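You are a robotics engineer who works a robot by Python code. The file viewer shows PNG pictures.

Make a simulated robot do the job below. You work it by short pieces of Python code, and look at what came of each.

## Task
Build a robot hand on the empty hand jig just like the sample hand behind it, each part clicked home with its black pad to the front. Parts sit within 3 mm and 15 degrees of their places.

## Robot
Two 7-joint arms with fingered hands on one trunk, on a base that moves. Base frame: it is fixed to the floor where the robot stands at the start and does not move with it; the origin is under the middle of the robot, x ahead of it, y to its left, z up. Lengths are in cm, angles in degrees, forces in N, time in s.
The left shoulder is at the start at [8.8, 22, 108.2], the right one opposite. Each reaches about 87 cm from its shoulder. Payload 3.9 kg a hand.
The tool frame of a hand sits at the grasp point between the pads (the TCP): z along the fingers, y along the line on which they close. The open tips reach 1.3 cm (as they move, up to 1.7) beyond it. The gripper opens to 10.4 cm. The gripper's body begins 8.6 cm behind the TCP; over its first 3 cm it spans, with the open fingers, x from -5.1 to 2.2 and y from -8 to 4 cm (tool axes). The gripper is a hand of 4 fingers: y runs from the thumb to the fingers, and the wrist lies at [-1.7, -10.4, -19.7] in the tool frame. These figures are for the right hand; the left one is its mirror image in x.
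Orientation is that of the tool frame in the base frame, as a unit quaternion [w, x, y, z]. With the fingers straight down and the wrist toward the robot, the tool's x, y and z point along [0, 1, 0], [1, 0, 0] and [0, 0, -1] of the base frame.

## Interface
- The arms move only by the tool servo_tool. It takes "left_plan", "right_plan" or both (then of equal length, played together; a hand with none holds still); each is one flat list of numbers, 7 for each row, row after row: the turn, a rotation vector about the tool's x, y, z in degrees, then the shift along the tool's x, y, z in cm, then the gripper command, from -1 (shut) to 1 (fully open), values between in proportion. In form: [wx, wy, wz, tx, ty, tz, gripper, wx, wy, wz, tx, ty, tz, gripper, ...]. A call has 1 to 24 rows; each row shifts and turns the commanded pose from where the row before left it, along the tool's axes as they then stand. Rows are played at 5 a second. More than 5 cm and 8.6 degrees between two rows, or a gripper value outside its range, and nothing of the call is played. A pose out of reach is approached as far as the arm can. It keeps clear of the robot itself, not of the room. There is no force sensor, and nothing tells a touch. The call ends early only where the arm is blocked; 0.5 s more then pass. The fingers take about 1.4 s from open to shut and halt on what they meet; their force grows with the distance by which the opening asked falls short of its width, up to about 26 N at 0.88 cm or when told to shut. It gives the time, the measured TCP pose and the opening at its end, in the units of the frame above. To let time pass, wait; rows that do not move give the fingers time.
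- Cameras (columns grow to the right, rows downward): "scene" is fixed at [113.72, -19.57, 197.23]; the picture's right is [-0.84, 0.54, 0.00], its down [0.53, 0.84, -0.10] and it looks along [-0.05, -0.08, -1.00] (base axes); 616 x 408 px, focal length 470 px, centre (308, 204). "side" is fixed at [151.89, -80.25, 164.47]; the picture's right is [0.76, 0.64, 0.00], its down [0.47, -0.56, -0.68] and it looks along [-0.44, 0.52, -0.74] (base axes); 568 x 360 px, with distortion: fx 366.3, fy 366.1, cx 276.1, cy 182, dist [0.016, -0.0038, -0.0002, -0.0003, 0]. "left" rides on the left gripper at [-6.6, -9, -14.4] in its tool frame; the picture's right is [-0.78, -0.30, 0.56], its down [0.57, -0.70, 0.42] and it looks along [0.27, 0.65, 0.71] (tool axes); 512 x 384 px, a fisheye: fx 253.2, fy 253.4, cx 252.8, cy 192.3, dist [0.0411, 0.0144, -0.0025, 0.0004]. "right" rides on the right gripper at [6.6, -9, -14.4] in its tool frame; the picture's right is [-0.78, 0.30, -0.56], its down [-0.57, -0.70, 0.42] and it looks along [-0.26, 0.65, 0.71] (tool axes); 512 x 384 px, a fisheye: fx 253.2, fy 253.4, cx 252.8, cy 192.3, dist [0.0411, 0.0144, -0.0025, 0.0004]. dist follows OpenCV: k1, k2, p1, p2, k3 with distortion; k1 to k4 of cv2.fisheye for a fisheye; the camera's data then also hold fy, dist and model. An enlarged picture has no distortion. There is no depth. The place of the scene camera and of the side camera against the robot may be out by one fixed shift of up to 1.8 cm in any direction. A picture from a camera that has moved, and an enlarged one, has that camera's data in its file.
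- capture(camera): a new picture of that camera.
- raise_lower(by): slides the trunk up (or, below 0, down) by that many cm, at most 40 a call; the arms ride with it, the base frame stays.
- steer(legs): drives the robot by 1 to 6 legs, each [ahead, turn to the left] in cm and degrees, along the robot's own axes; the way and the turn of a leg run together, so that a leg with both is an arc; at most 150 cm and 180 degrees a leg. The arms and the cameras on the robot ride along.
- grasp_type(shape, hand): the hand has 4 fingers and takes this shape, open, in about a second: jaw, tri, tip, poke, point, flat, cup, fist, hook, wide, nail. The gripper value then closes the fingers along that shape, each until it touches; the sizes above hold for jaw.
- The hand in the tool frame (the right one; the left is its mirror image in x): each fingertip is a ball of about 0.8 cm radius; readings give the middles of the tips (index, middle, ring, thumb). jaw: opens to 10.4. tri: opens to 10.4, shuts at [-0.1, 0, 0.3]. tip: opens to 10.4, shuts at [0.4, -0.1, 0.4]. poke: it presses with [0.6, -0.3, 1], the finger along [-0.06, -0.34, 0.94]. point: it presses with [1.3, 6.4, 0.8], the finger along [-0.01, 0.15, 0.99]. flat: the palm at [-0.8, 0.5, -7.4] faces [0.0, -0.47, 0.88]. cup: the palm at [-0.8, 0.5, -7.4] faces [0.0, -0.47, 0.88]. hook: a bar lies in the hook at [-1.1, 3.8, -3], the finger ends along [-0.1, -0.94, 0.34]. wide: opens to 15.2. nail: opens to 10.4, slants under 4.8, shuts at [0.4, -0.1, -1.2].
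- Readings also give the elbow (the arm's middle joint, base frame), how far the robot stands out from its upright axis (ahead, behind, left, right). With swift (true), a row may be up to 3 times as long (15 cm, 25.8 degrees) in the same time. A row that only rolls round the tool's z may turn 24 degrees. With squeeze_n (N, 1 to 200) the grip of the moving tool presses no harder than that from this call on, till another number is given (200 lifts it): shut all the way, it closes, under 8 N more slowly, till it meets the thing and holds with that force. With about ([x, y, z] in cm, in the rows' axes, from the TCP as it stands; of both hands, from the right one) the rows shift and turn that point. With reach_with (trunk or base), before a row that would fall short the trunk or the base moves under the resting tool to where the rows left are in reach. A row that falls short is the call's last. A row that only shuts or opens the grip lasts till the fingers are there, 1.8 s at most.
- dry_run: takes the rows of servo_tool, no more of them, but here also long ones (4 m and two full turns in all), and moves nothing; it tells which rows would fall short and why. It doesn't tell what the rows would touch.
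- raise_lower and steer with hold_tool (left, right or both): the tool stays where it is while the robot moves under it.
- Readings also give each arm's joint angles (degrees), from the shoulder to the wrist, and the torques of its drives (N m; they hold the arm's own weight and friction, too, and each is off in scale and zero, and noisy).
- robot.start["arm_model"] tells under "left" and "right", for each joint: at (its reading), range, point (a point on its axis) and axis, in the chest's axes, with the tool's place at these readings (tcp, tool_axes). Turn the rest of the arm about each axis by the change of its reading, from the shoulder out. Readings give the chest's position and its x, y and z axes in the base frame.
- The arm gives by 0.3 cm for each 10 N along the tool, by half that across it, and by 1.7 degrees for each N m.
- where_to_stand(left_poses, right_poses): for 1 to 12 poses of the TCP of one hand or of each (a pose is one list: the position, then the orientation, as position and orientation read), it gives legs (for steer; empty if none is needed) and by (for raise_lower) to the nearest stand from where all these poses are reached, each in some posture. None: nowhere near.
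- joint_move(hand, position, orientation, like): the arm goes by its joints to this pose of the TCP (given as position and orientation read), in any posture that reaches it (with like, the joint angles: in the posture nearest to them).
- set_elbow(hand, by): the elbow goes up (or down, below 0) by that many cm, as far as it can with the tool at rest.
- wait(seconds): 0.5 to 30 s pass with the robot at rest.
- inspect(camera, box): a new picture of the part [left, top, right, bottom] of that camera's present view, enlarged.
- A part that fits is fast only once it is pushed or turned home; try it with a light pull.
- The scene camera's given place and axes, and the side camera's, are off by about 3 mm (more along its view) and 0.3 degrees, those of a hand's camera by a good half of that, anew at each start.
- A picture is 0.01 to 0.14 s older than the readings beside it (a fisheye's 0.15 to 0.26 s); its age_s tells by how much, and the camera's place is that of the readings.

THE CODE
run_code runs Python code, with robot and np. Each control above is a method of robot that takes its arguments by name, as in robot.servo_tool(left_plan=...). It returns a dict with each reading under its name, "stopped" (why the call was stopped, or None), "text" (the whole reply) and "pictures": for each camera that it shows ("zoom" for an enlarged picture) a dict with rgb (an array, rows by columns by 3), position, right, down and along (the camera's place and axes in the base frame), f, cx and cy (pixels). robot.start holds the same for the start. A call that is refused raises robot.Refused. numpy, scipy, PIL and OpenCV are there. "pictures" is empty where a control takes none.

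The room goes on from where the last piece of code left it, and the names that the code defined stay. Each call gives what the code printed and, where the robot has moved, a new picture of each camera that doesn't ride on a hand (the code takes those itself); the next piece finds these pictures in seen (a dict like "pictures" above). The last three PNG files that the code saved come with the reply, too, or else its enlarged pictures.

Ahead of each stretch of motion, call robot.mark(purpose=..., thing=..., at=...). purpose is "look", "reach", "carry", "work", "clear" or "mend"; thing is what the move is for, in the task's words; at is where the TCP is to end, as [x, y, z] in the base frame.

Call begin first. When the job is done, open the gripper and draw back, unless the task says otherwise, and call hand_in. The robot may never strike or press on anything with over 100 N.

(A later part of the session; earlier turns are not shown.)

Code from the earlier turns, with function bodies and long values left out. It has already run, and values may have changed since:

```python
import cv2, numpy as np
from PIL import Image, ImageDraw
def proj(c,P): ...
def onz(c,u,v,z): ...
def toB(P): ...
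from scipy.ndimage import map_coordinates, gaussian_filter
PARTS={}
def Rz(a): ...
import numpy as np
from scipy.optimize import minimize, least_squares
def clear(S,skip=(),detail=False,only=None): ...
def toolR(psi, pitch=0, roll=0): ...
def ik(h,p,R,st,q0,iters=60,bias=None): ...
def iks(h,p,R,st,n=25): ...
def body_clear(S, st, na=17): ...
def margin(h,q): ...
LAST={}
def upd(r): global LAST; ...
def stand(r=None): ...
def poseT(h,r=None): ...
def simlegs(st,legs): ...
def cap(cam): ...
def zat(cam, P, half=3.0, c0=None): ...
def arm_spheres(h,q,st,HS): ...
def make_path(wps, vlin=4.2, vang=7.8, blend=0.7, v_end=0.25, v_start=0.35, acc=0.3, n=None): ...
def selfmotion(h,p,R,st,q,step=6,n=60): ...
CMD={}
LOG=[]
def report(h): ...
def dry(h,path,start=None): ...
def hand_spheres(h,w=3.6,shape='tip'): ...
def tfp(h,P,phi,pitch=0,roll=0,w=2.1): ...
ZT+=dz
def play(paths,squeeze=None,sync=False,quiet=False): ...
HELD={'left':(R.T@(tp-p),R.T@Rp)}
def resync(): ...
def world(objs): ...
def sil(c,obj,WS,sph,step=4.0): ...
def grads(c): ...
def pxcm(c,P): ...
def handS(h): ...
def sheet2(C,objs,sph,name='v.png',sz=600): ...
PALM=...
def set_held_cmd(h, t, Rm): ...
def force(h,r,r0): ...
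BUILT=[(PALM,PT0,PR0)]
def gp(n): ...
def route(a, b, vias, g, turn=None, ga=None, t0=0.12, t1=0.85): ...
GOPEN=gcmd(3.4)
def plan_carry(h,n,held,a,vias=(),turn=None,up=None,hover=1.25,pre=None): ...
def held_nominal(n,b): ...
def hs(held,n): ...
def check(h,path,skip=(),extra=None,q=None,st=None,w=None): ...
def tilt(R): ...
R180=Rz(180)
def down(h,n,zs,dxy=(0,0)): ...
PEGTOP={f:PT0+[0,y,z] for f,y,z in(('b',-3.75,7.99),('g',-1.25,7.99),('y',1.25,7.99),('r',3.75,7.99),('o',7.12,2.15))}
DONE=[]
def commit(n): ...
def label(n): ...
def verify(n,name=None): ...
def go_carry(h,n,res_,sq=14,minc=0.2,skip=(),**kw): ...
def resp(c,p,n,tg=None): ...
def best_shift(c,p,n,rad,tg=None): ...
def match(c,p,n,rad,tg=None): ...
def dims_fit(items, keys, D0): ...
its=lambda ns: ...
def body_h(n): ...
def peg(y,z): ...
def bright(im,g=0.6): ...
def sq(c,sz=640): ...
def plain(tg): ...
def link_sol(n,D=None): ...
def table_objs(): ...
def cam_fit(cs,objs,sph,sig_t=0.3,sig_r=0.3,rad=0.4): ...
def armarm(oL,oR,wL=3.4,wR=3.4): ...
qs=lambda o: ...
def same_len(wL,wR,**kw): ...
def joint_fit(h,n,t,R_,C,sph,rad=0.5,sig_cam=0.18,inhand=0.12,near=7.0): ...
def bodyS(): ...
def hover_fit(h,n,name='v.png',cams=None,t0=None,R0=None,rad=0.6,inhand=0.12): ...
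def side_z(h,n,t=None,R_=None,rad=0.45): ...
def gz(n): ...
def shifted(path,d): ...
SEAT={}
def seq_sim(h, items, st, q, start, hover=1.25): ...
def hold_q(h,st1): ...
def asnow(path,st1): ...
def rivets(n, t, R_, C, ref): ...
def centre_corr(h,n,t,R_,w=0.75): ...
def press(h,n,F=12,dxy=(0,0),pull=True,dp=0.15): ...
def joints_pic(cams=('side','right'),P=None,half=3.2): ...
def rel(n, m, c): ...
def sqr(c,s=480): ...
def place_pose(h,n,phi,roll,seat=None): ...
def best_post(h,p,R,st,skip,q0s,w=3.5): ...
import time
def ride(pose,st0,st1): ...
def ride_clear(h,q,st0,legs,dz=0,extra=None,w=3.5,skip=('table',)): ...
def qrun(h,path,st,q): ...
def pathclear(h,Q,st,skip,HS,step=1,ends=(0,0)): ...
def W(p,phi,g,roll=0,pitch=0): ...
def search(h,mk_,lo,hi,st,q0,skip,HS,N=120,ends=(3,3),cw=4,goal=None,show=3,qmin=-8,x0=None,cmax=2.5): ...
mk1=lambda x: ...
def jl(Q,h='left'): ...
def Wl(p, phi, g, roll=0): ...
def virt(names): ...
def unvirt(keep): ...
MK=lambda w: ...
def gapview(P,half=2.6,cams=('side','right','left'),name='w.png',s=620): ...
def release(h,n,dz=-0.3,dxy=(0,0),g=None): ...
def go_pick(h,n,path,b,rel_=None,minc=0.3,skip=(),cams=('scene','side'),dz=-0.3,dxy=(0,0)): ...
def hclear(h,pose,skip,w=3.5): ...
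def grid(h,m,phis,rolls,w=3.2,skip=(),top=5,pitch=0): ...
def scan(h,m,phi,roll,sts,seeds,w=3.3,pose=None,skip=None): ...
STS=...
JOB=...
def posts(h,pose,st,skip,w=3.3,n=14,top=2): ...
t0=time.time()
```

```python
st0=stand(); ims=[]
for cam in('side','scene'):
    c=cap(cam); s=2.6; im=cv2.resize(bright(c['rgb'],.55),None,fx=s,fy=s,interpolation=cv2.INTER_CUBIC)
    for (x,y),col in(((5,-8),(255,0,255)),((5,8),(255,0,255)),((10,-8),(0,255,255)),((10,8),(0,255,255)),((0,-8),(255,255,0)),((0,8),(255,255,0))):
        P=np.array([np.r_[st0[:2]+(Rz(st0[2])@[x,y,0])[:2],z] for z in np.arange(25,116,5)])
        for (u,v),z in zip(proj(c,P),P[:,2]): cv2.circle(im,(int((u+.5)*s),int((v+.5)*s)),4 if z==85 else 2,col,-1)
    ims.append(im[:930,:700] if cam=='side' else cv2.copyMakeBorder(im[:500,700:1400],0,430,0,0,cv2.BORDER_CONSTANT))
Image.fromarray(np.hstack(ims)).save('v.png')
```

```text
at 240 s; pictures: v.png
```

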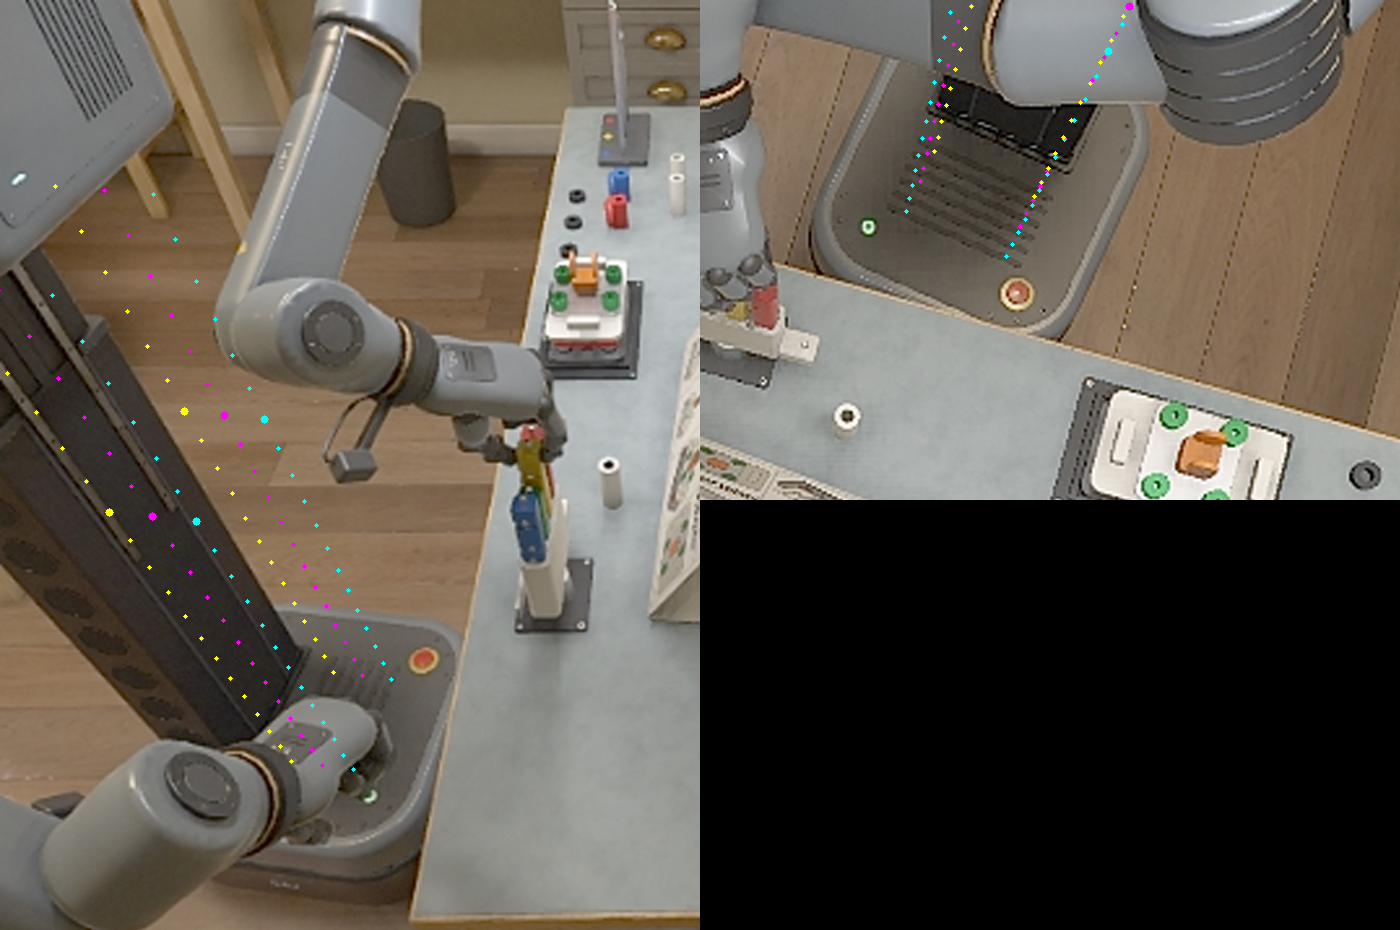

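```python
goal=np.array([-22.5,9.5,7.])
s=least_squares(lambda x:np.r_[np.array(simlegs(st0,[[x[0],x[1]],[x[2],x[3]]]))-goal,0.05*(x[0]-x[2])],[14,-35,14,50]); legs=[[round(s.x[0],1),round(s.x[1],1)],[round(s.x[2],1),round(s.x[3],1)]]; print(legs)
stN=np.r_[simlegs(st0,legs),st0[3]]
def camview(h,pose,P):
    sg=1 if h=='right' else -1; o=pose[0]+pose[1]@np.array([sg*6.6,-9,-14.4])
    r_=pose[1]@np.array([-0.78,sg*0.30,-sg*0.56]); d_=pose[1]@np.array([-sg*0.57,-0.70,0.42]); a_=pose[1]@np.array([-sg*0.26,0.65,0.71]); out=[]
    for p in P:
        v=np.array(p)-o; x,y,z=v@r_,v@d_,v@a_; th=np.arctan2(np.hypot(x,y),z); k=253*th*(1+.041*th*th)/np.hypot(x,y)
        HS=hand_spheres(h,3.5)[:-4]; C_=HS[:,:3]@pose[1].T+pose[0]-o; u=v/np.linalg.norm(v); tt=C_@u; occ=(np.linalg.norm(C_-tt[:,None]*u,axis=1)-HS[:,3])[tt>0].min()
        out.append((round(253+k*x),round(192+k*y),round(float(occ),1)))
    return o.round(),out
def drive_sim(h,q,legs,hold,pose=None,extra=None):
    s=stand(); HS=hand_spheres(h,3.5); Q=[np.array(q,float)]; c=[]
    for a,t in legs:
        for k in np.linspace(0.1,1,10):
            st=np.r_[simlegs(s,[[a*k,t*k]]),s[3]]
            if hold:
                q,ok=ik(h,*pose,st,Q[-1])
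                if not ok: return 'FAIL',k,Q[-1].round()
            Q.append(q); S=arm_spheres(h,q,st,HS)[0]; c.append(clear(S,detail=True)[0]+(round(body_clear(S,st)),))
        s=st
    return jl(np.array(Q),h),min(c),min(x[-1] for x in c),Q[-1]
print('right rides',drive_sim('right',LAST['right_joint angles'],legs,False),ride(CMD['right'],st0,stN)[0].round(1))
for P,phi,pitch,roll in(([8,38,101],-100,0,0),([8,36,100],-110,10,10),([6,34,100],-115,10,15),([10,38,102],-115,12,10)):
    pose=(np.array(P,float),toolR(phi,pitch,roll))
    pA=make_path(route(CMD['left'],pose,[CMD['left'][0]+[0,0,5],[3,20,108]],GOPEN),blend=1.2,v_start=.3)
    print(P,phi,pitch,roll,camview('left',pose,[[0,-3.6,108],[0,3.9,108],[0,7,92]]))
    oA,sA=check('left',pA,skip=('table',)); print('     ',drive_sim('left',oA[-1][1],legs,True,pose))
```

```text
[[np.float64(14.5), np.float64(-34.8)], [np.float64(14.5), np.float64(50.5)]]
right rides ('dq 0 m 38 end [  57.   90. -109.   86.  -19.   48.   54.]', (6.26, 'r_a', 26, 29), 29, [57.1, 90.0, -108.6, 86.2, -19.2, 47.9, 53.9]) [ 24.3 -24.1  94.9]
[8, 38, 101] -100 0 0 (array([  3.,  48., 115.]), [(168, 34, 3.7), (174, 37, 3.7), (240, 101, 3.1)])
   24 rows ok [(0.57, 'By', 26), (1.16, 'Br', 26), (2.8, 'Bg', 50), (3.65, 'Bb', 50)] body 18.2 q [  96.   65. -145.   84.    5.   47.   53.] el [-13.  56. 144.] maxdq 19.0 margin 2
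      ('dq 11 m 2 end [  80.   95. -123.  115.  -41.   44.   65.]', (5.78, 'fork', 50, 22), 22, array([  79.62,   95.04, -123.1 ,  115.41,  -41.17,   44.37,   65.38]))
[8, 36, 100] -110 10 10 (array([  3.,  50., 111.]), [(169, 84, 2.0), (173, 83, 2.1), (248, 134, 2.1)])
   25 rows ok [(0.57, 'By', 26), (1.16, 'Br', 26), (2.79, 'Bg', 50), (3.64, 'Bb', 50)] body 17.8 q [  77.   70. -121.   80.   -3.   52.   42.] el [-15.  60. 139.] maxdq 10.0 margin 18
      ('dq 8 m 4 end [  70.   93. -118.  114.  -28.   47.   39.]', (5.86, 'fork', 49, 28), 22, array([  69.7 ,   93.46, -118.29,  113.6 ,  -27.85,   46.78,   39.1 ]))
[6, 34, 100] -115 10 15 (array([  1.,  48., 110.]), [(158, 109, 0.8), (161, 109, 0.8), (244, 153, 0.9)])
   25 rows ok [(0.57, 'By', 26), (1.16, 'Br', 26), (2.79, 'Bg', 50), (3.64, 'Bb', 50)] body 17.8 q [  73.   73. -114.   86.   -8.   49.   39.] el [-16.  61. 138.] maxdq 10.0 margin 18
      ('dq 8 m 9 end [  60.   96. -110.  118.  -32.   45.   35.]', (4.85, 'fork', 47, 19), 19, array([  60.23,   95.84, -109.89,  118.39,  -31.52,   44.62,   34.82]))
[10, 38, 102] -115 12 10 (array([  7.,  52., 113.]), [(177, 99, 1.4), (183, 97, 1.6), (253, 144, 1.8)])
   26 rows ok [(0.57, 'By', 26), (1.16, 'Br', 26), (2.79, 'Bg', 50), (3.64, 'Bb', 50)] body 17.7 q [  75.   68. -116.   69.   -6.   65.   41.] el [-14.  59. 137.] maxdq 10.0 margin 18
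      ('dq 8 m 10 end [  68.   92. -112.  107.  -28.   58.   39.]', (7.3, 'fork', 26, 24), 24, array([  68.43,   92.14, -112.16,  106.92,  -28.19,   57.99,   38.64]))
at 240 s; pictures: none, as the robot has not moved
```

```python
pose=(np.array([7,36,100.5]),toolR(-102,12,12))
pA=make_path(route(CMD['left'],pose,[CMD['left'][0]+[0,0,5],[3,20,108]],GOPEN),blend=1.2,v_start=.3)
print(camview('left',pose,[[0,-3.6,108],[0,3.9,108],[0,7,92]]))
oA,sA=check('left',pA,skip=('table',)); ds=drive_sim('left',oA[-1][1],legs,True,pose); print(ds)
if sA[0]=='ok' and ds[0]!='FAIL' and dry('left',pA,CMD['left']):
    release('left','y_d',-0.3,(0,-0.06))
    robot.mark(purpose='clear',thing=label('y_d'),at=list(toB(pose[0])))
    play({'left':pA})
    verify('y_d'); verify('r_d'); Cc=gapview(SEAT['y_d']+[0,0,0],4.8,('right','side','left'),s=640)
```

```text
(array([  0.,  49., 111.]), [(191, 71, 2.9), (193, 72, 2.9), (269, 126, 3.4)])
   24 rows ok [(0.58, 'By', 26), (1.15, 'Br', 26), (2.78, 'Bg', 50), (3.64, 'Bb', 50)] body 17.7 q [  66.   78. -107.   88.   -8.   44.   47.] el [-18.  63. 137.] maxdq 11.0 margin 18
('dq 8 m 14 end [ 49. 100. -99. 119. -26.  43.  39.]', (4.69, 'fork', 49, 21), 21, array([ 48.84,  99.84, -99.28, 118.56, -25.74,  42.59,  38.62]))
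t=246.6 left p [  7.13  36.04 100.56] err (array([0.13, 0.04, 0.06]), array([-0.28,  0.09, -0.09])) w 3.29 q [  67.   78. -108.   88.   -6.   44.   46.] el [-18.  63. 137.] st [-48.62  20.24  -8.68 136.12] [(4.68, 'fork', 49), (6.24, 'foot', 50), (10.54, 'card', 50)]
verify y_d [ 0.05 -0.03  0.08] [ -1.1   1.3 177.4] [(('scene', 159, 0.63), 0.18), (('side', 185, 0.61), 0.16)]
verify r_d [0.07 0.   0.03] [ -1.8   0.6 182.2] [(('scene', 155, 0.8), 0.2), (('side', 109, 0.81), 0.22)]
at 247 s; pictures: scene, side, w.png
```

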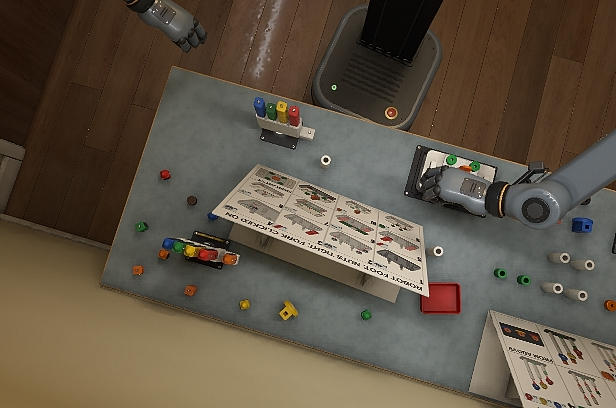

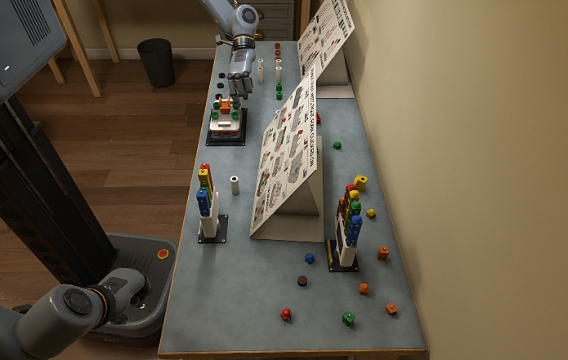

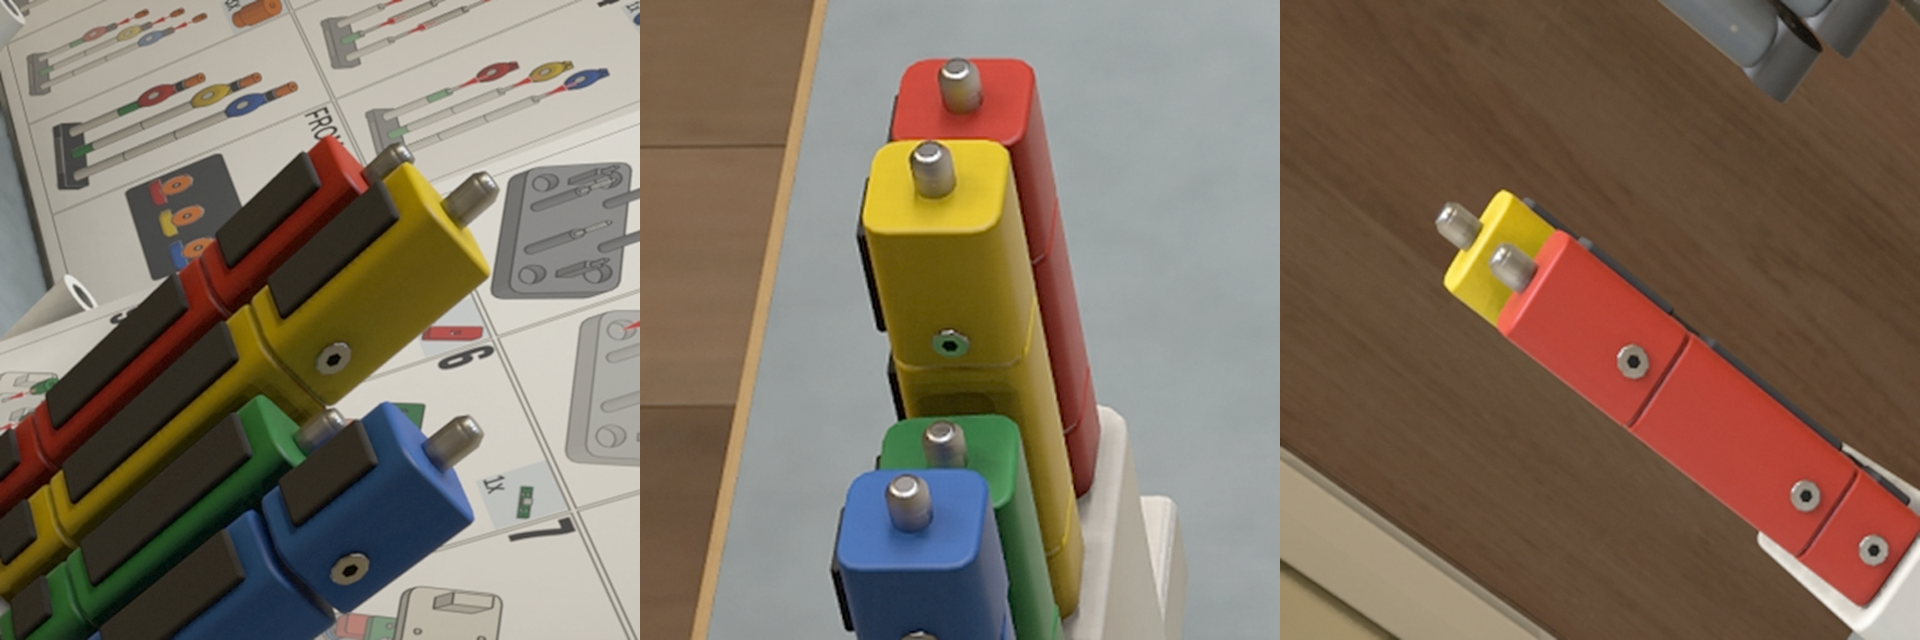

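```python
c=cap('scene'); print([onz(c,u,v,0.).round() for u,v in((62,5),(25,110),(8,150))])
s_=stand(); mn=0
for a,t in legs:
    for k in np.linspace(0,1,10):
        st=np.r_[simlegs(s_,[[a*k,t*k]]),s_[3]]; S=arm_spheres('right',np.array(LAST['right_joint angles']),st,hand_spheres('right'))[0]; mn=min(mn,(S[:,1]-S[:,3]).min())
    s_=st
print('right arm reaches Y',mn)
```

```text
[array([ -48., -121.,    0.]), array([   2., -120.,    0.]), array([  20., -121.,    0.])]
right arm reaches Y -58.31734170930422
at 247 s; pictures: none, as the robot has not moved
```

```python
n='g_a'; robot.mark(purpose='reach',thing=label(n),at=list(toB(gp(n))))
r=upd(robot.steer(legs=[[float(a),float(t)] for a,t in legs],hold_tool='left')); print(r['stopped'],r.get('cut short')); resync(); report('left'); report('right')
ims=[]
for m in('g_a','o_a','o_b','b_a'):
    p=PARTS[m]; c=zat('right',np.r_[p['xy'],86.3],3.5); c['rgb']=bright(c['rgb'],.7); ims.append((m,c))
sheet2(dict(ims),[[(link_sol(m),np.r_[PARTS[m]['xy'],ZT],Rz(PARTS[m]['yaw'])) for m in('g_a','o_a','o_b','b_a')]],handS('right'),'v.png',sz=420)
```

```text
None None
t=259.7 left p [  6.67  36.36 100.52] err (array([0., 0., 0.]), array([0., 0., 0.])) w 3.29 q [ 48. 100. -99. 119. -25.  42.  38.] el [-16.  61. 141.] st [-22.38   9.57   7.69 136.5 ] [(4.38, 'fork', 49), (6.27, 'foot', 50), (11.0, 'card', 50)]
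t=259.7 right p [ 24.95 -23.72  94.73] err (array([0., 0., 0.]), array([0., 0., 0.])) w 3.46 q [  56.   90. -107.   86.  -19.   48.   54.] el [  2. -37. 138.] st [-22.38   9.57   7.69 136.5 ] [(6.49, 'sample', 34), (7.52, 'g_a', 50), (7.79, 'r_a', 26)]
at 260 s; pictures: scene, side, v.png
```

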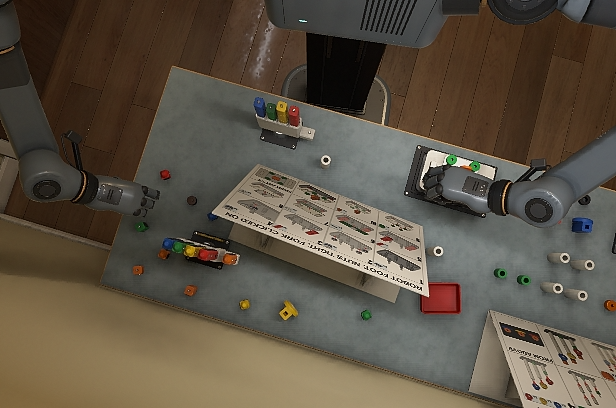

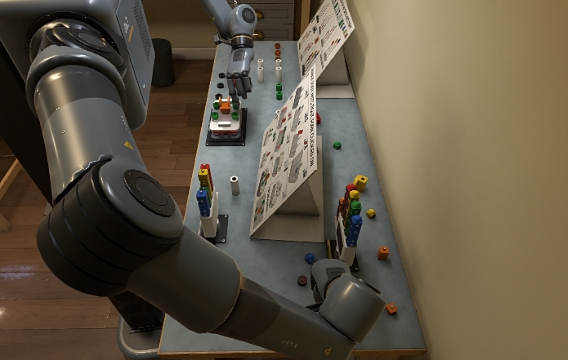

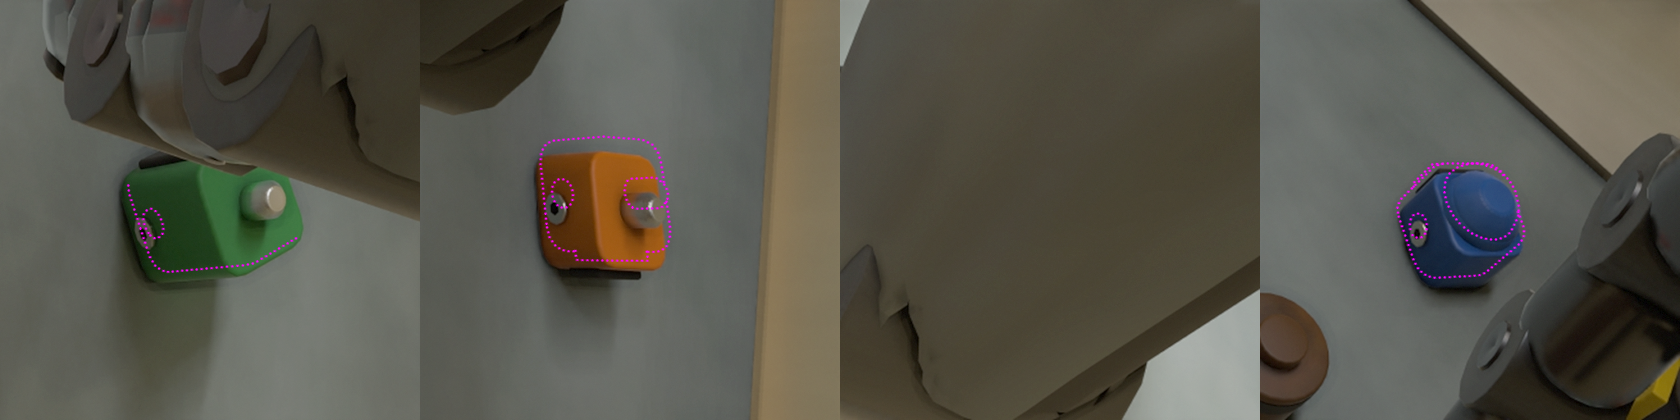

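```python
def side_free(h,q,P,st=None):
    S=arm_spheres(h,q,stand() if st is None else st,hand_spheres(h,2.1))[0][:17]; o=cap_side_pos; v=np.array(P)-o; u=v/np.linalg.norm(v); C_=S[:,:3]-o; tt=C_@u
    return round(float((np.linalg.norm(C_-tt[:,None]*u,axis=1)-S[:,3]).min()),1)
cap_side_pos=cap('side')['position']
for phi,roll in((136,-8),(133,-12)):
    b=tfp('right',gp(n),phi,0,roll)
    path=MK(route(CMD['right'],b,[b[0]+[-0.5,0,5.5]],GOPEN)); o,s=check('right',path,skip=(n,'table'))
    hd=held_nominal(n,b); p2,bb=plan_carry('right',n,hd,b,vias=[[16,-21,101],[3,-8,109]],up=[-1,0,6],pre=[0,-0.2,3.3])
    o2,s2=check('right',p2,skip=(n,'table'),extra=hs(hd,n),q=o[-1][1],w=2.1); print(side_free('right',o2[-1][1],SEAT[n]+[0,0,2]),dry('right',path+p2+[(bb[0]-[0,0,2.2],bb[1],-1)],CMD['right']))
```

```text
8 rows ok [(3.88, 'o_b', 37), (6.09, 'sample', 34), (6.21, 'wall', 16), (6.4, 'o_a', 40)] body 24.5 q [  50.   55. -108.   33.  -16.   79.   21.] el [ 10. -28. 126.] maxdq 11.0 margin 31
   17 rows ok [(0.37, 'By', 71), (0.59, 'Bb', 71), (0.65, 'Bg', 71), (2.87, 'Br', 71)] body 6.0 q [  72.   83. -105.  134.  -64.   59.   63.] el [  6. -34. 140.] maxdq 12.0 margin 7
-4.6 True
   8 rows ok [(4.22, 'o_b', 37), (6.17, 'sample', 34), (6.71, 'o_a', 40), (7.67, 'brown', 22)] body 25.1 q [  48.   59. -106.   38.  -13.   75.   19.] el [  9. -30. 127.] maxdq 10.0 margin 36
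   17 rows ok [(0.37, 'By', 71), (0.59, 'Bb', 71), (0.65, 'Bg', 71), (2.87, 'Br', 71)] body 5.9 q [  67.   87. -102.  135.  -63.   57.   58.] el [  4. -36. 140.] maxdq 12.0 margin 6
-2.8 True
at 260 s; pictures: scene, side
```

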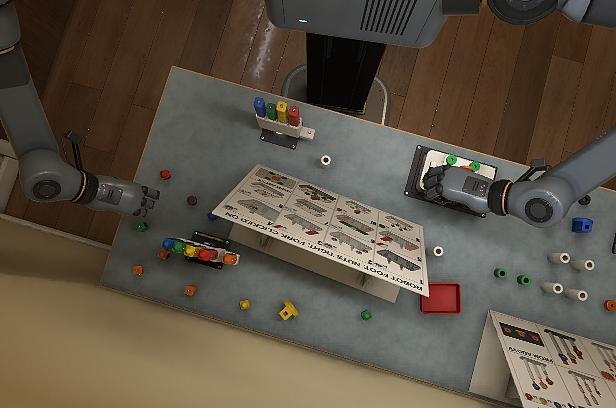

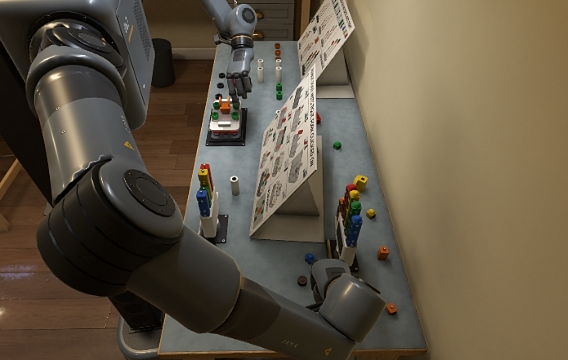

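```python
b,pl=place_pose('right',n,134,-10); pl=(pl[0]+[0,0,1.4],pl[1])
q,_=ik('right',*pl,stand(),[72,83,-105,134,-64,59,63])
for qq in selfmotion('right',*pl,stand(),q)[::3]:
    S,_,_,P=arm_spheres('right',qq,stand(),hand_spheres('right')); print(qq.round(),P[3].round(),'free',side_free('right',qq,SEAT[n]+[0,0,2]),'m %.0f'%margin('right',qq),clear(S[:17],detail=True)[0])
print(cap_side_pos)
```

```text
[ 106.   76. -144.  136.  -47.   43.   46.] [  9. -30. 148.] free 2.1 m 3 (10.71, 'card', 15)
[  96.   80. -134.  135.  -53.   48.   52.] [  8. -32. 146.] free -0.5 m 9 (10.06, 'card', 15)
[  86.   83. -122.  135.  -58.   52.   56.] [  7. -34. 143.] free -2.8 m 9 (9.61, 'card', 15)
[  74.   85. -109.  135.  -62.   56.   59.] [  6. -35. 141.] free -4.4 m 9 (9.28, 'card', 15)
[ 63.  85. -97. 135. -65.  60.  62.] [  5. -36. 139.] free -3.1 m 9 (9.03, 'card', 15)
[ 51.  85. -84. 134. -68.  64.  64.] [  3. -36. 137.] free -1.7 m 10 (8.82, 'card', 15)
[ 40.  83. -71. 134. -70.  68.  66.] [  2. -37. 135.] free -0.8 m 10 (8.63, 'card', 15)
[ 29.  80. -59. 133. -73.  74.  68.] [  1. -37. 132.] free -0.2 m 11 (8.46, 'card', 15)
[ 19.  75. -47. 133. -77.  80.  70.] [ -1. -37. 129.] free 0.0 m 11 (8.31, 'card', 15)
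[ 10.  68. -37. 132. -82.  88.  72.] [ -3. -37. 125.] free 0.4 m 12 (8.19, 'card', 15)
[  2.  59. -29. 131. -88.  97.  73.] [ -6. -35. 121.] free 0.2 m 13 (8.12, 'card', 15)
[ -3.  49. -22. 131. -94. 107.  72.] [ -9. -32. 117.] free -0.1 m 8 (8.13, 'card', 15)
[ 15.36 -56.21 164.73]
at 260 s; pictures: none, as the robot has not moved
```

```python
b=tfp('right',gp(n),135,0,-8)
path=MK(route(CMD['right'],b,[b[0]+[-0.5,0,5.5]],GOPEN))
res_=go_pick('right',n,path,b)
```

```text
8 rows ok [(3.86, 'o_b', 37), (6.1, 'sample', 34), (6.38, 'wall', 16), (6.39, 'o_a', 40)] body 24.6 q [  50.   56. -108.   34.  -15.   78.   21.] el [ 10. -29. 126.] maxdq 11.0 margin 32
t=261.7 right p [ 31.53 -24.61  87.31] err (array([-0.12, -0.15,  0.17]), array([ 0.13, -0.04,  0.08])) w 3.46 q [  50.   57. -107.   35.  -17.   78.   22.] el [  9. -29. 126.] st [-22.4    9.57   7.65 136.5 ] [(0.34, 'g_a', 50), (0.98, 'table', 50), (4.18, 'o_b', 37)]
hand cam: link off map [-0.09 -0.17] yaw 136.5/136.4 [(('right', 236, 0.83), 0.14)] tips in link frame [[2.66, -0.18, 1.95], [-2.29, 0.24, 2.0]]
at 262 s; pictures: scene, side, v.png
```

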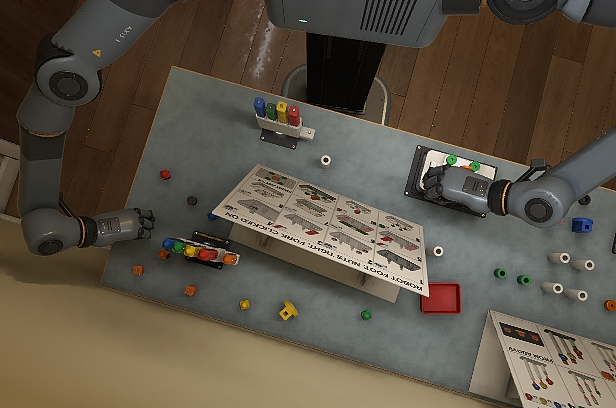

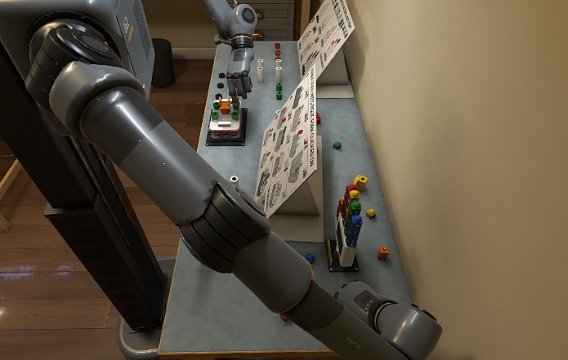

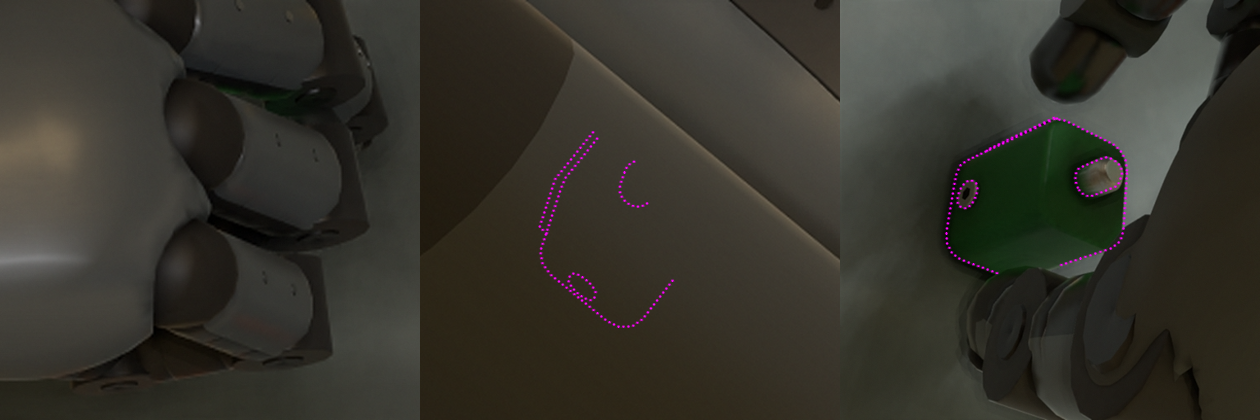

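```python
print(centre_corr('right',n,*res_))
hv=go_carry('right',n,res_,vias=[[16,-21,102],[3,-8,110]],up=[-1,0,6],pre=[0.3,-1.2,1.6],hover=3.5)
```

```text
[ 0.    0.   -0.09]
closed w 2.1 tips [[0.79, 1.49, 0.32], [-0.11, -1.64, 0.19]] link [ 31.39 -24.64  85.21] [ -0.8   2.5 140.6] [(('right', 182, 0.74), 0.15)] tips in link frame [[1.58, -0.05, 1.82], [-1.68, 0.09, 1.75]]
   16 rows ok [(0.88, 'By', 71), (2.08, 'Bb', 71), (2.75, 'Bg', 71), (3.4, 'Br', 71)] body 6.0 q [  72.   87. -102.  136.  -61.   61.   62.] el [  5. -35. 141.] maxdq 13.0 margin 7
t=267.0 right p [ -0.12  -0.72 108.17] err (array([-0.02,  0.14,  0.23]), array([-0.03,  0.09, -0.1 ])) w 2.06 q [  73.   87. -102.  137.  -60.   62.   62.] el [  5. -35. 141.] st [-22.46   9.45   7.65 136.24] [(2.08, 'By', 26), (3.38, 'Bb', 50), (4.24, 'Bg', 50)]
tips [0.79, 1.49, 0.32] [-0.02, -1.56, 0.23]
link - seat [-0.07  0.12  3.93] by cmd [-0.   0.   3.5] cam shift {'left': array([-0.02, -0.82, -0.15]), 'right': array([-0.12, -0.01,  0.05])} tilt x,y / yaw [ -0.4  -1.2 180.6] 
   [('le-l', 124, 0.99, 0.14), ('le-r', 306, 0.98, 0.1), ('ri-l', 117, 0.9, 0.23), ('ri-r', 444, 0.92, 0.15)] tips in link [[1.64, 0.02, 1.64], [-1.51, -0.0, 1.6]]
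at 267 s; pictures: scene, side, v.png
```

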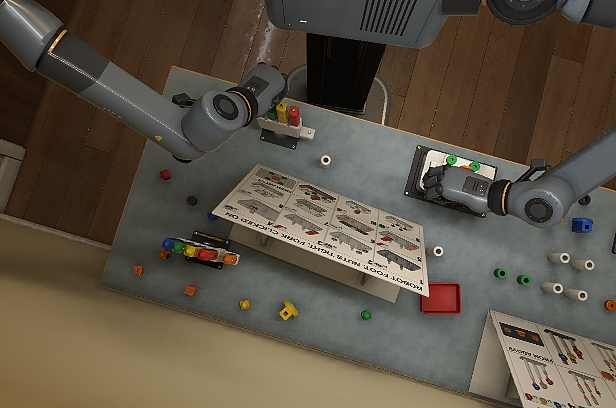

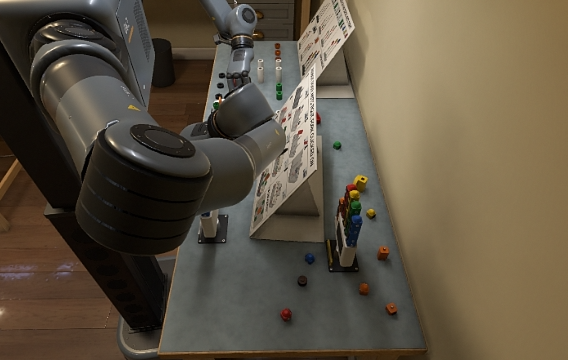

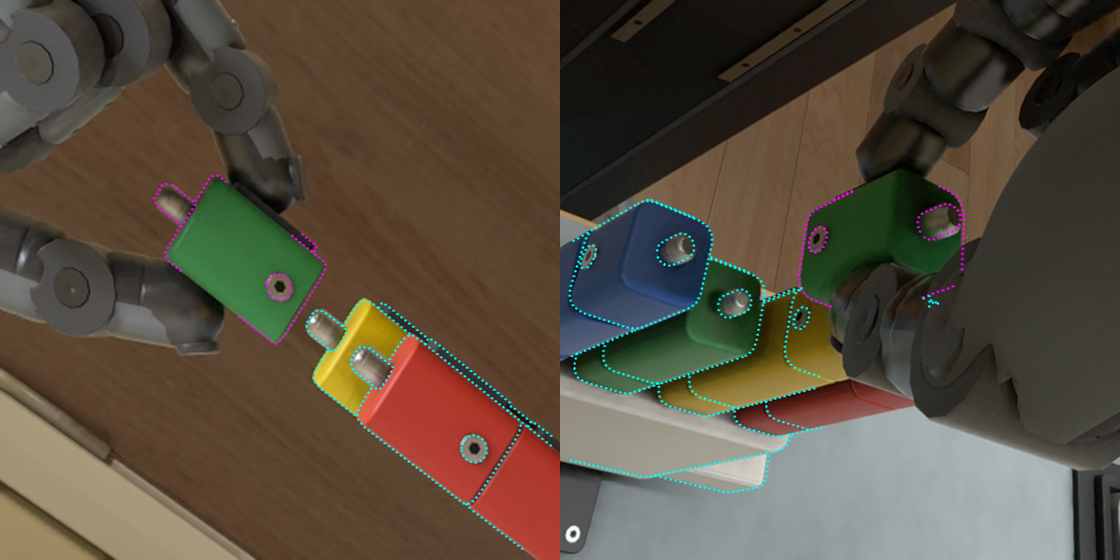

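```python
set_held_cmd('right',*hv); r0=LAST
r=down('right',n,[3.5,2.8,2.0,1.45,1.25]); print(force('right',r,r0)); hv=hover_fit('right',n,t0=SEAT[n]+[0,0,1.25],R0=R180,rad=0.4,cams=('left','right'))
```

```text
[ 0.1 -0.6  0.9]
link - seat [-0.07  0.19  1.01] by cmd [0.   0.   1.25] cam shift {'left': array([-0.  , -0.91, -0.17]), 'right': array([-0.16,  0.31, -0.1 ])} tilt x,y / yaw [  2.1  -4.1 180.5] 
   [('le-l', 54, 0.87, 0.18), ('le-r', 418, 0.96, 0.06), ('ri-l', 98, 0.9, 0.11), ('ri-r', 346, 0.97, 0.2)] tips in link [[1.76, -0.06, 1.53], [-1.4, -0.06, 1.62]]
at 268 s; pictures: scene, side, v.png
```

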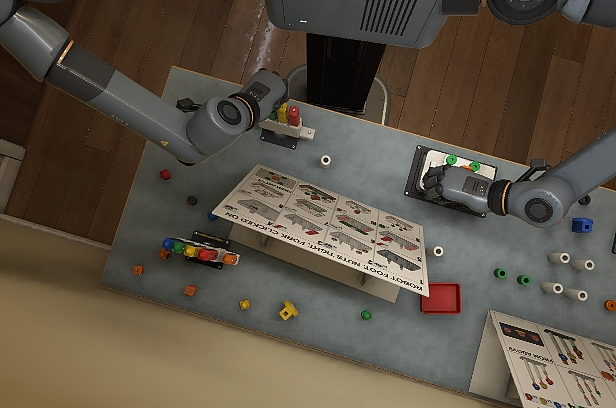

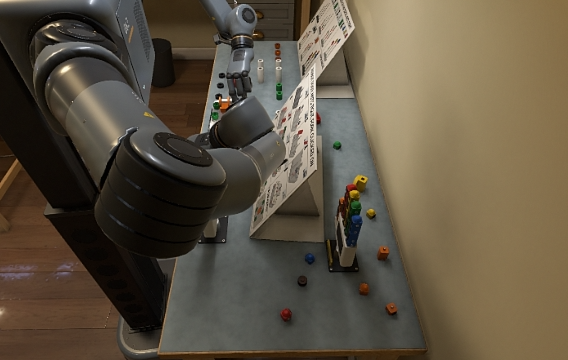

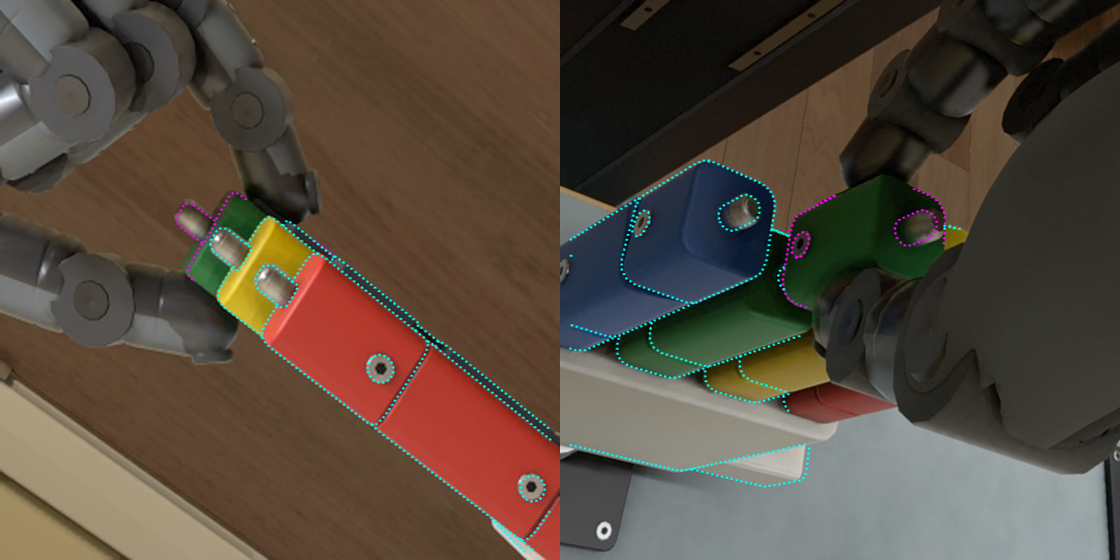

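```python
def lock_from(h,t,R_,sh,r):
    pt,Rt=poseT(h,r); return (Rt.T@(t-sh-pt),Rt.T@R_)
def locked_fit(h,n,LK,cams=('left','right'),name='v.png',near=8.0,sig=0.2,sh0=None,show=True):
    # the link's place against its own hand camera is known; only the cameras' shifts are fitted
    pt,Rt=poseT(h); tb=pt+Rt@LK[0]; R_=Rt@LK[1]; sol=link_sol(n); sph=bodyS(); seat=PEGTOP[n[0]] if n not in DONE else SEAT[n]
    C={cam:zat(cam,tb+[0,0,body_h(n)/2-0.9],(4.6 if cam in('left','right') else 3.6)+0.25*body_h(n)) for cam in cams}
    mv=[k for k in C if k in('left','right')]; x=np.concatenate([np.zeros(3) if sh0 is None or k not in sh0 else sh0[k] for k in mv]); sh=lambda x,k:x[3*mv.index(k):3+3*mv.index(k)] if k in mv else np.zeros(3)
    for it in range(6):
        t=tb+sh(x,h); ob=(sol,t,R_); WS=world([ob]+BUILT); data=[]
        for key,c in C.items():
            grads(c); cc=dict(c,position=c['position']+sh(x,key)); k=pxcm(c,t); groups=[]
            if key!=h: groups.append(('link',)+sil(cc,ob,WS,sph))
            if key in mv:
                P=[];N=[];TG=[]
                for B in BUILT:
                    m,nn,tg_=sil(cc,B,WS,sph); W_=m@B[2].T+B[1]; kk=np.linalg.norm(W_-seat,axis=1)<near
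                    if B[0] is PALM and n[0]!='o': kk&=(tg_!='')|(m[:,2]>7.5)
                    if np.linalg.norm(B[1]-SEAT['b_b'])<0.1 and LOOSE: kk&=False
                    P.append(W_[kk]);N.append(nn[kk]);TG.append(tg_[kk])
                groups.append(('ref',np.vstack(P),np.vstack(N),np.concatenate(TG)))
            for kind,m,nn,tg_ in groups:
                if len(m)<15: continue
                p=proj(cc,m@R_.T+t if kind=='link' else m)
                if it<2: d,sc=best_shift(c,p,nn,int(0.42*k/(1+it))+2,tg_); p=p+d
                q,w=match(c,p,nn,max(3,k*(0.12,0.12,0.09,0.06,0.04,0.04)[it]),tg_ if it<4 else plain(tg_))
                w=w*np.where([g.startswith(('rivet','peg')) for g in tg_],1.4,1.0)
                if (w>0).mean()<0.3: w=w*0
                data.append((c,key,kind,m,nn,q,w*np.sqrt(60/max(60,len(m))),k))
        rs=lambda x,c,key,kind,m,nn,q:((proj(c,(m@R_.T+tb+sh(x,h) if kind=='link' else m)-sh(x,key))-q)*nn).sum(1)
        x=least_squares(lambda x:np.r_[np.concatenate([w*rs(x,c,key,kind,m,nn,q)/(0.7+k*0.012) for c,key,kind,m,nn,q,w,k in data]),x/sig],x,loss='soft_l1',f_scale=0.6).x
    t=tb+sh(x,h); info=[(key[:2]+'-'+kind[0],len(m),round(float((w>0).mean()),2),round(float(np.median(np.abs(rs(x,c,key,kind,m,nn,q))[w>0])/k*10),2) if (w>0).any() else None) for c,key,kind,m,nn,q,w,k in data]
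    for k in mv: C[k]['position']=C[k]['position']+sh(x,k)
    print('locked: link - seat',(t-seat).round(2),'by cmd',(CMD[h][0]+CMD[h][1]@HELD[h][0]-seat).round(2),{k:sh(x,k).round(2).tolist() for k in mv},tilt(R_),info)
    if show:
        for c in C.values(): c['rgb']=bright(c['rgb'],0.72)
        sheet2(C,[[(sol,t,R_)],BUILT],sph,name,sz=min(640,1900//len(C)))
    return t,R_
LOOSE=True
p1,R1=LOG[-2][1][-1][:2]; t1=p1+R1@HELD['right'][0]; Rl1=R1@HELD['right'][1]; print((t1-SEAT[n]).round(2),tilt(Rl1))
LK=lock_from('right',t1,Rl1,np.array([-0.12,-0.01,0.05]),r0)
hv=locked_fit('right',n,LK,sh0={'left':np.array([0,-.8,-.15])})
```

```text
[-0.07  0.12  3.93] [ -0.4  -1.2 180.6]
locked: link - seat [-0.17  0.23  0.92] by cmd [0.   0.   1.25] {'left': [0.0, -0.81, -0.15], 'right': [-0.21, 0.39, -0.15]} [ -0.2  -0.3 180. ] [('le-l', 55, 0.42, 0.12), ('le-r', 447, 0.96, 0.09), ('ri-r', 221, 0.95, 0.13)]
at 268 s; pictures: v.png
```

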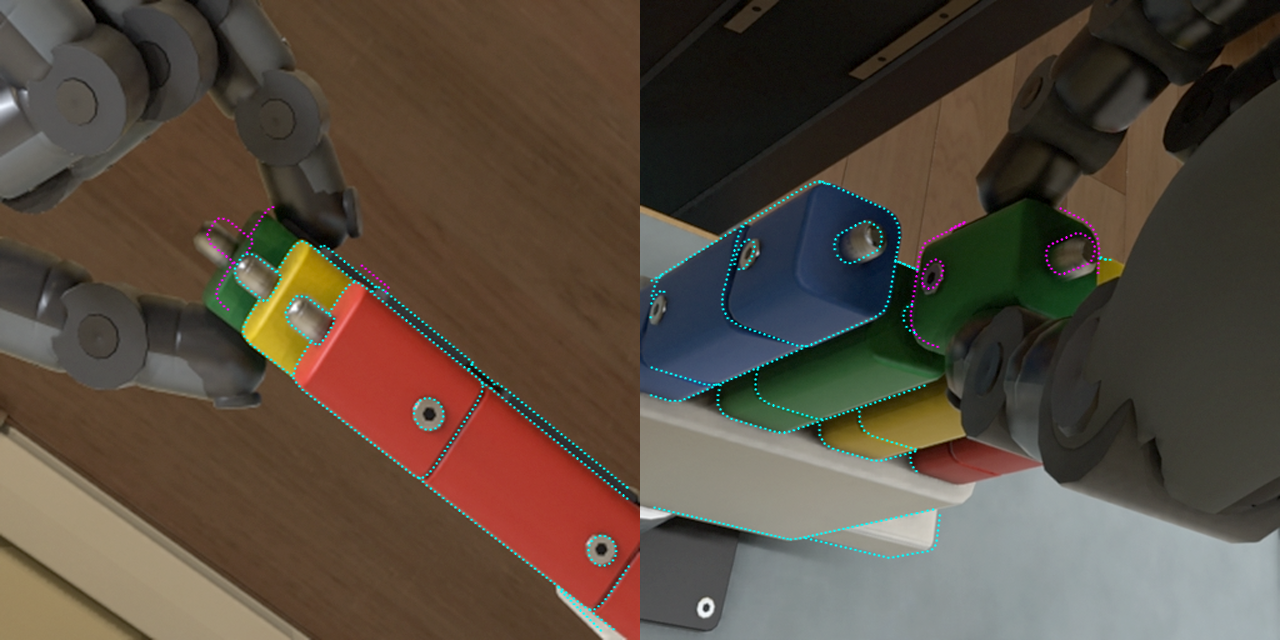

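```python
def locked_fit(h,n,LK,cams=('left','right'),name='v.png',near=8.0,show=True,span=0.5):
    # the link's place against its own hand camera is known; own camera gives the two cross axes, the others the depth
    pt,Rt=poseT(h); tb=pt+Rt@LK[0]; R_=Rt@LK[1]; sol=link_sol(n); sph=bodyS(); seat=PEGTOP[n[0]] if n not in DONE else SEAT[n]
    tc=CMD[h][0]+CMD[h][1]@HELD[h][0]
    C={cam:zat(cam,tb+[0,0,body_h(n)/2-0.9],(4.6 if cam in('left','right') else 3.6)+0.25*body_h(n)) for cam in cams}
    def refshift(key,s0,fixray=None):
        c=C[key]; grads(c); k=pxcm(c,tb); s=s0.copy(); u=(seat-c['position']); u/=np.linalg.norm(u); WS=world([(sol,tc,R_)]+BUILT)
        for it in range(5):
            cc=dict(c,position=c['position']+s); P=[];N=[];TG=[]
            for B in BUILT:
                m,nn,tg_=sil(cc,B,WS,sph); W_=m@B[2].T+B[1]; kk=np.linalg.norm(W_-seat,axis=1)<near
                if B[0] is PALM and n[0]!='o': kk&=(tg_!='')|(m[:,2]>7.5)
                if np.linalg.norm(B[1]-SEAT['b_b'])<0.1 and LOOSE: kk&=False
                P.append(W_[kk]);N.append(nn[kk]);TG.append(tg_[kk])
            m,nn,tg_=np.vstack(P),np.vstack(N),np.concatenate(TG); p=proj(cc,m)
            if it<2: d,sc=best_shift(c,p,nn,int(0.4*k/(1+it))+2,tg_); p=p+d
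            q,w=match(c,p,nn,max(3,k*(0.12,0.1,0.07,0.05,0.04)[it]),tg_ if it<3 else plain(tg_)); w=w*np.exp(-np.linalg.norm(m-seat,axis=1)**2/50)
            s=least_squares(lambda x:np.r_[w*((proj(c,m-x)-q)*nn).sum(1),((x-s0)@u)/(0.003 if fixray else 0.5)],s,loss='soft_l1',f_scale=0.6).x
        return s,u
    S={key:refshift(key,tc-tb if key==h else np.zeros(3),key==h) if key in('left','right') else (np.zeros(3),None) for key in C}
    s,u=S[h]; ds=np.arange(-span,span+.01,0.03); tot=np.zeros(len(ds))
    for key,c in C.items():
        if key==h: continue
        grads(c); cc=dict(c,position=c['position']+S[key][0]); ob=(sol,tb+s,R_); m,nn,tg_=sil(cc,ob,world([ob]+BUILT),sph)
        if len(m)<15: continue
        G=c['rgb'].astype(float); G=np.log(G+10); G=np.stack([gaussian_filter(G[...,i],1.0) for i in range(3)],-1); k=pxcm(c,tb)
        for i,d in enumerate(ds):
            p=proj(cc,m@R_.T+tb+s+d*u); a=p+nn*1.5; b=p-nn*1.5
            v=np.sqrt(sum((map_coordinates(G[...,j],[a[:,1],a[:,0]],order=1)-map_coordinates(G[...,j],[b[:,1],b[:,0]],order=1))**2 for j in range(3))); tot[i]+=np.minimum(v,0.35).mean()
    d=ds[tot.argmax()]; t=tb+s+d*u
    print('locked: link - seat',(t-seat).round(2),'by cmd',(tc-seat).round(2),'depth %.2f'%d,'score',(tot[::3]/tot.max()).round(2).tolist(),tilt(R_))
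    S[h]=(s+d*u,u)
    for k in C: C[k]['position']=C[k]['position']+S[k][0]
    if show:
        for c in C.values(): c['rgb']=bright(c['rgb'],0.72)
        sheet2(C,[[(sol,t,R_)],BUILT],sph,name,sz=min(640,1900//len(C)))
    return t,R_
hv=locked_fit('right',n,LK)
```

```text
locked: link - seat [-0.22  0.31  0.93] by cmd [0.   0.   1.25] depth 0.49 score [0.38, 0.39, 0.4, 0.41, 0.49, 0.65, 0.69, 0.54, 0.68, 0.87, 0.82, 1.0] [ -0.2  -0.3 180. ]
at 268 s; pictures: v.png
```

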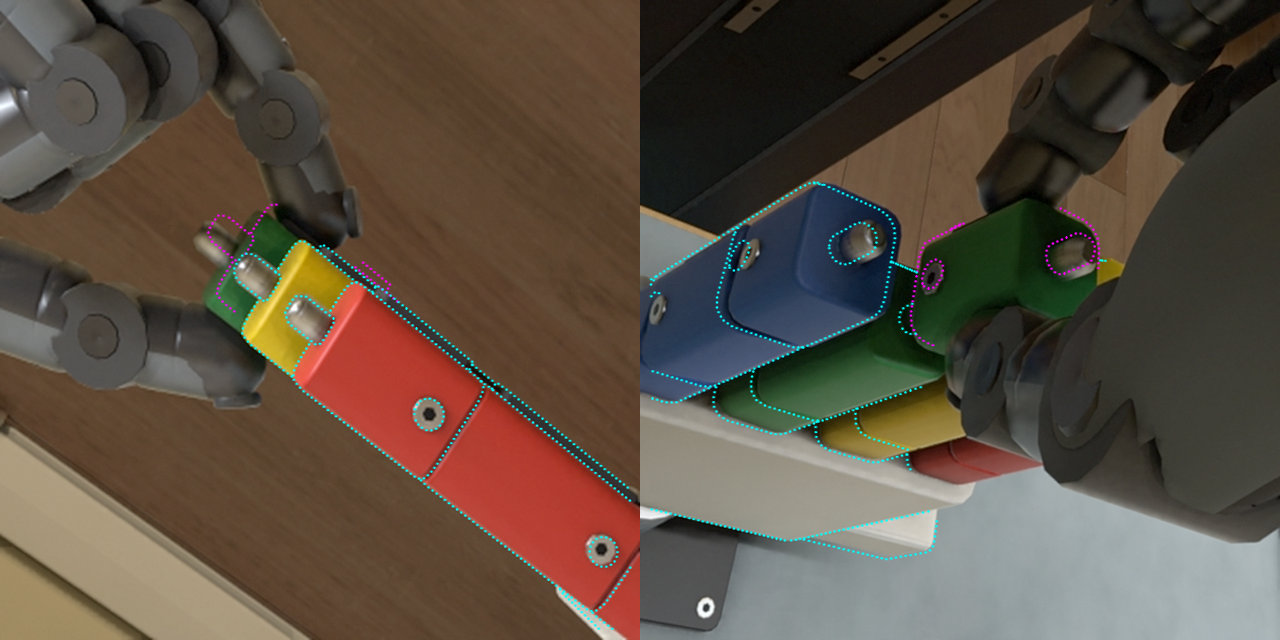

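```python
def gridim(c,P,half,s=900):
    u,v=proj(c,P)[0]; k=pxcm(c,P); r=half*k; f=s/(2*r); M=np.array([[f,0,s/2-f*u],[0,f,s/2-f*v]])
    im=cv2.warpAffine(bright(c['rgb'],.55),M,(s,s),flags=cv2.INTER_CUBIC)
    return im,(lambda x,y:np.array([(x-M[0,2])/f,(y-M[1,2])/f])),(lambda Pw:proj(c,Pw)*f+M[:,2])
top=lambda m,t:t+[0,0,PARTS[m]['top']-ZT]
Pg=top('g_a',SEAT['g_a']+[0,0,1.25]); cL=zat('left',Pg-[0,0,1],4.5); cR=zat('right',Pg-[0,0,2],4.5)
imL,invL,fwL=gridim(cL,Pg-[0,0,1],2.4); imR,invR,fwR=gridim(cR,Pg-[0,1,2],3.2)
for im,fw in((imL,fwL),(imR,fwR)):
    for Pw in(Pg,top('y_d',SEAT['y_d']),top('r_d',SEAT['r_d']),top('b_b',SEAT['b_b']+[0,0,.15])):
        x,y=fw(Pw)[0]; cv2.drawMarker(im,(int(x),int(y)),(255,0,255),cv2.MARKER_CROSS,14,1); print(round(x),round(y),end=' | ')
    print()
Image.fromarray(np.hstack([imL,imR])).save('v.png')
```

```text
287 322 | 459 462 | 640 611 | 604 566 | 
748 418 | 908 564 | 1043 684 | 257 386 |
at 268 s; pictures: v.png
```

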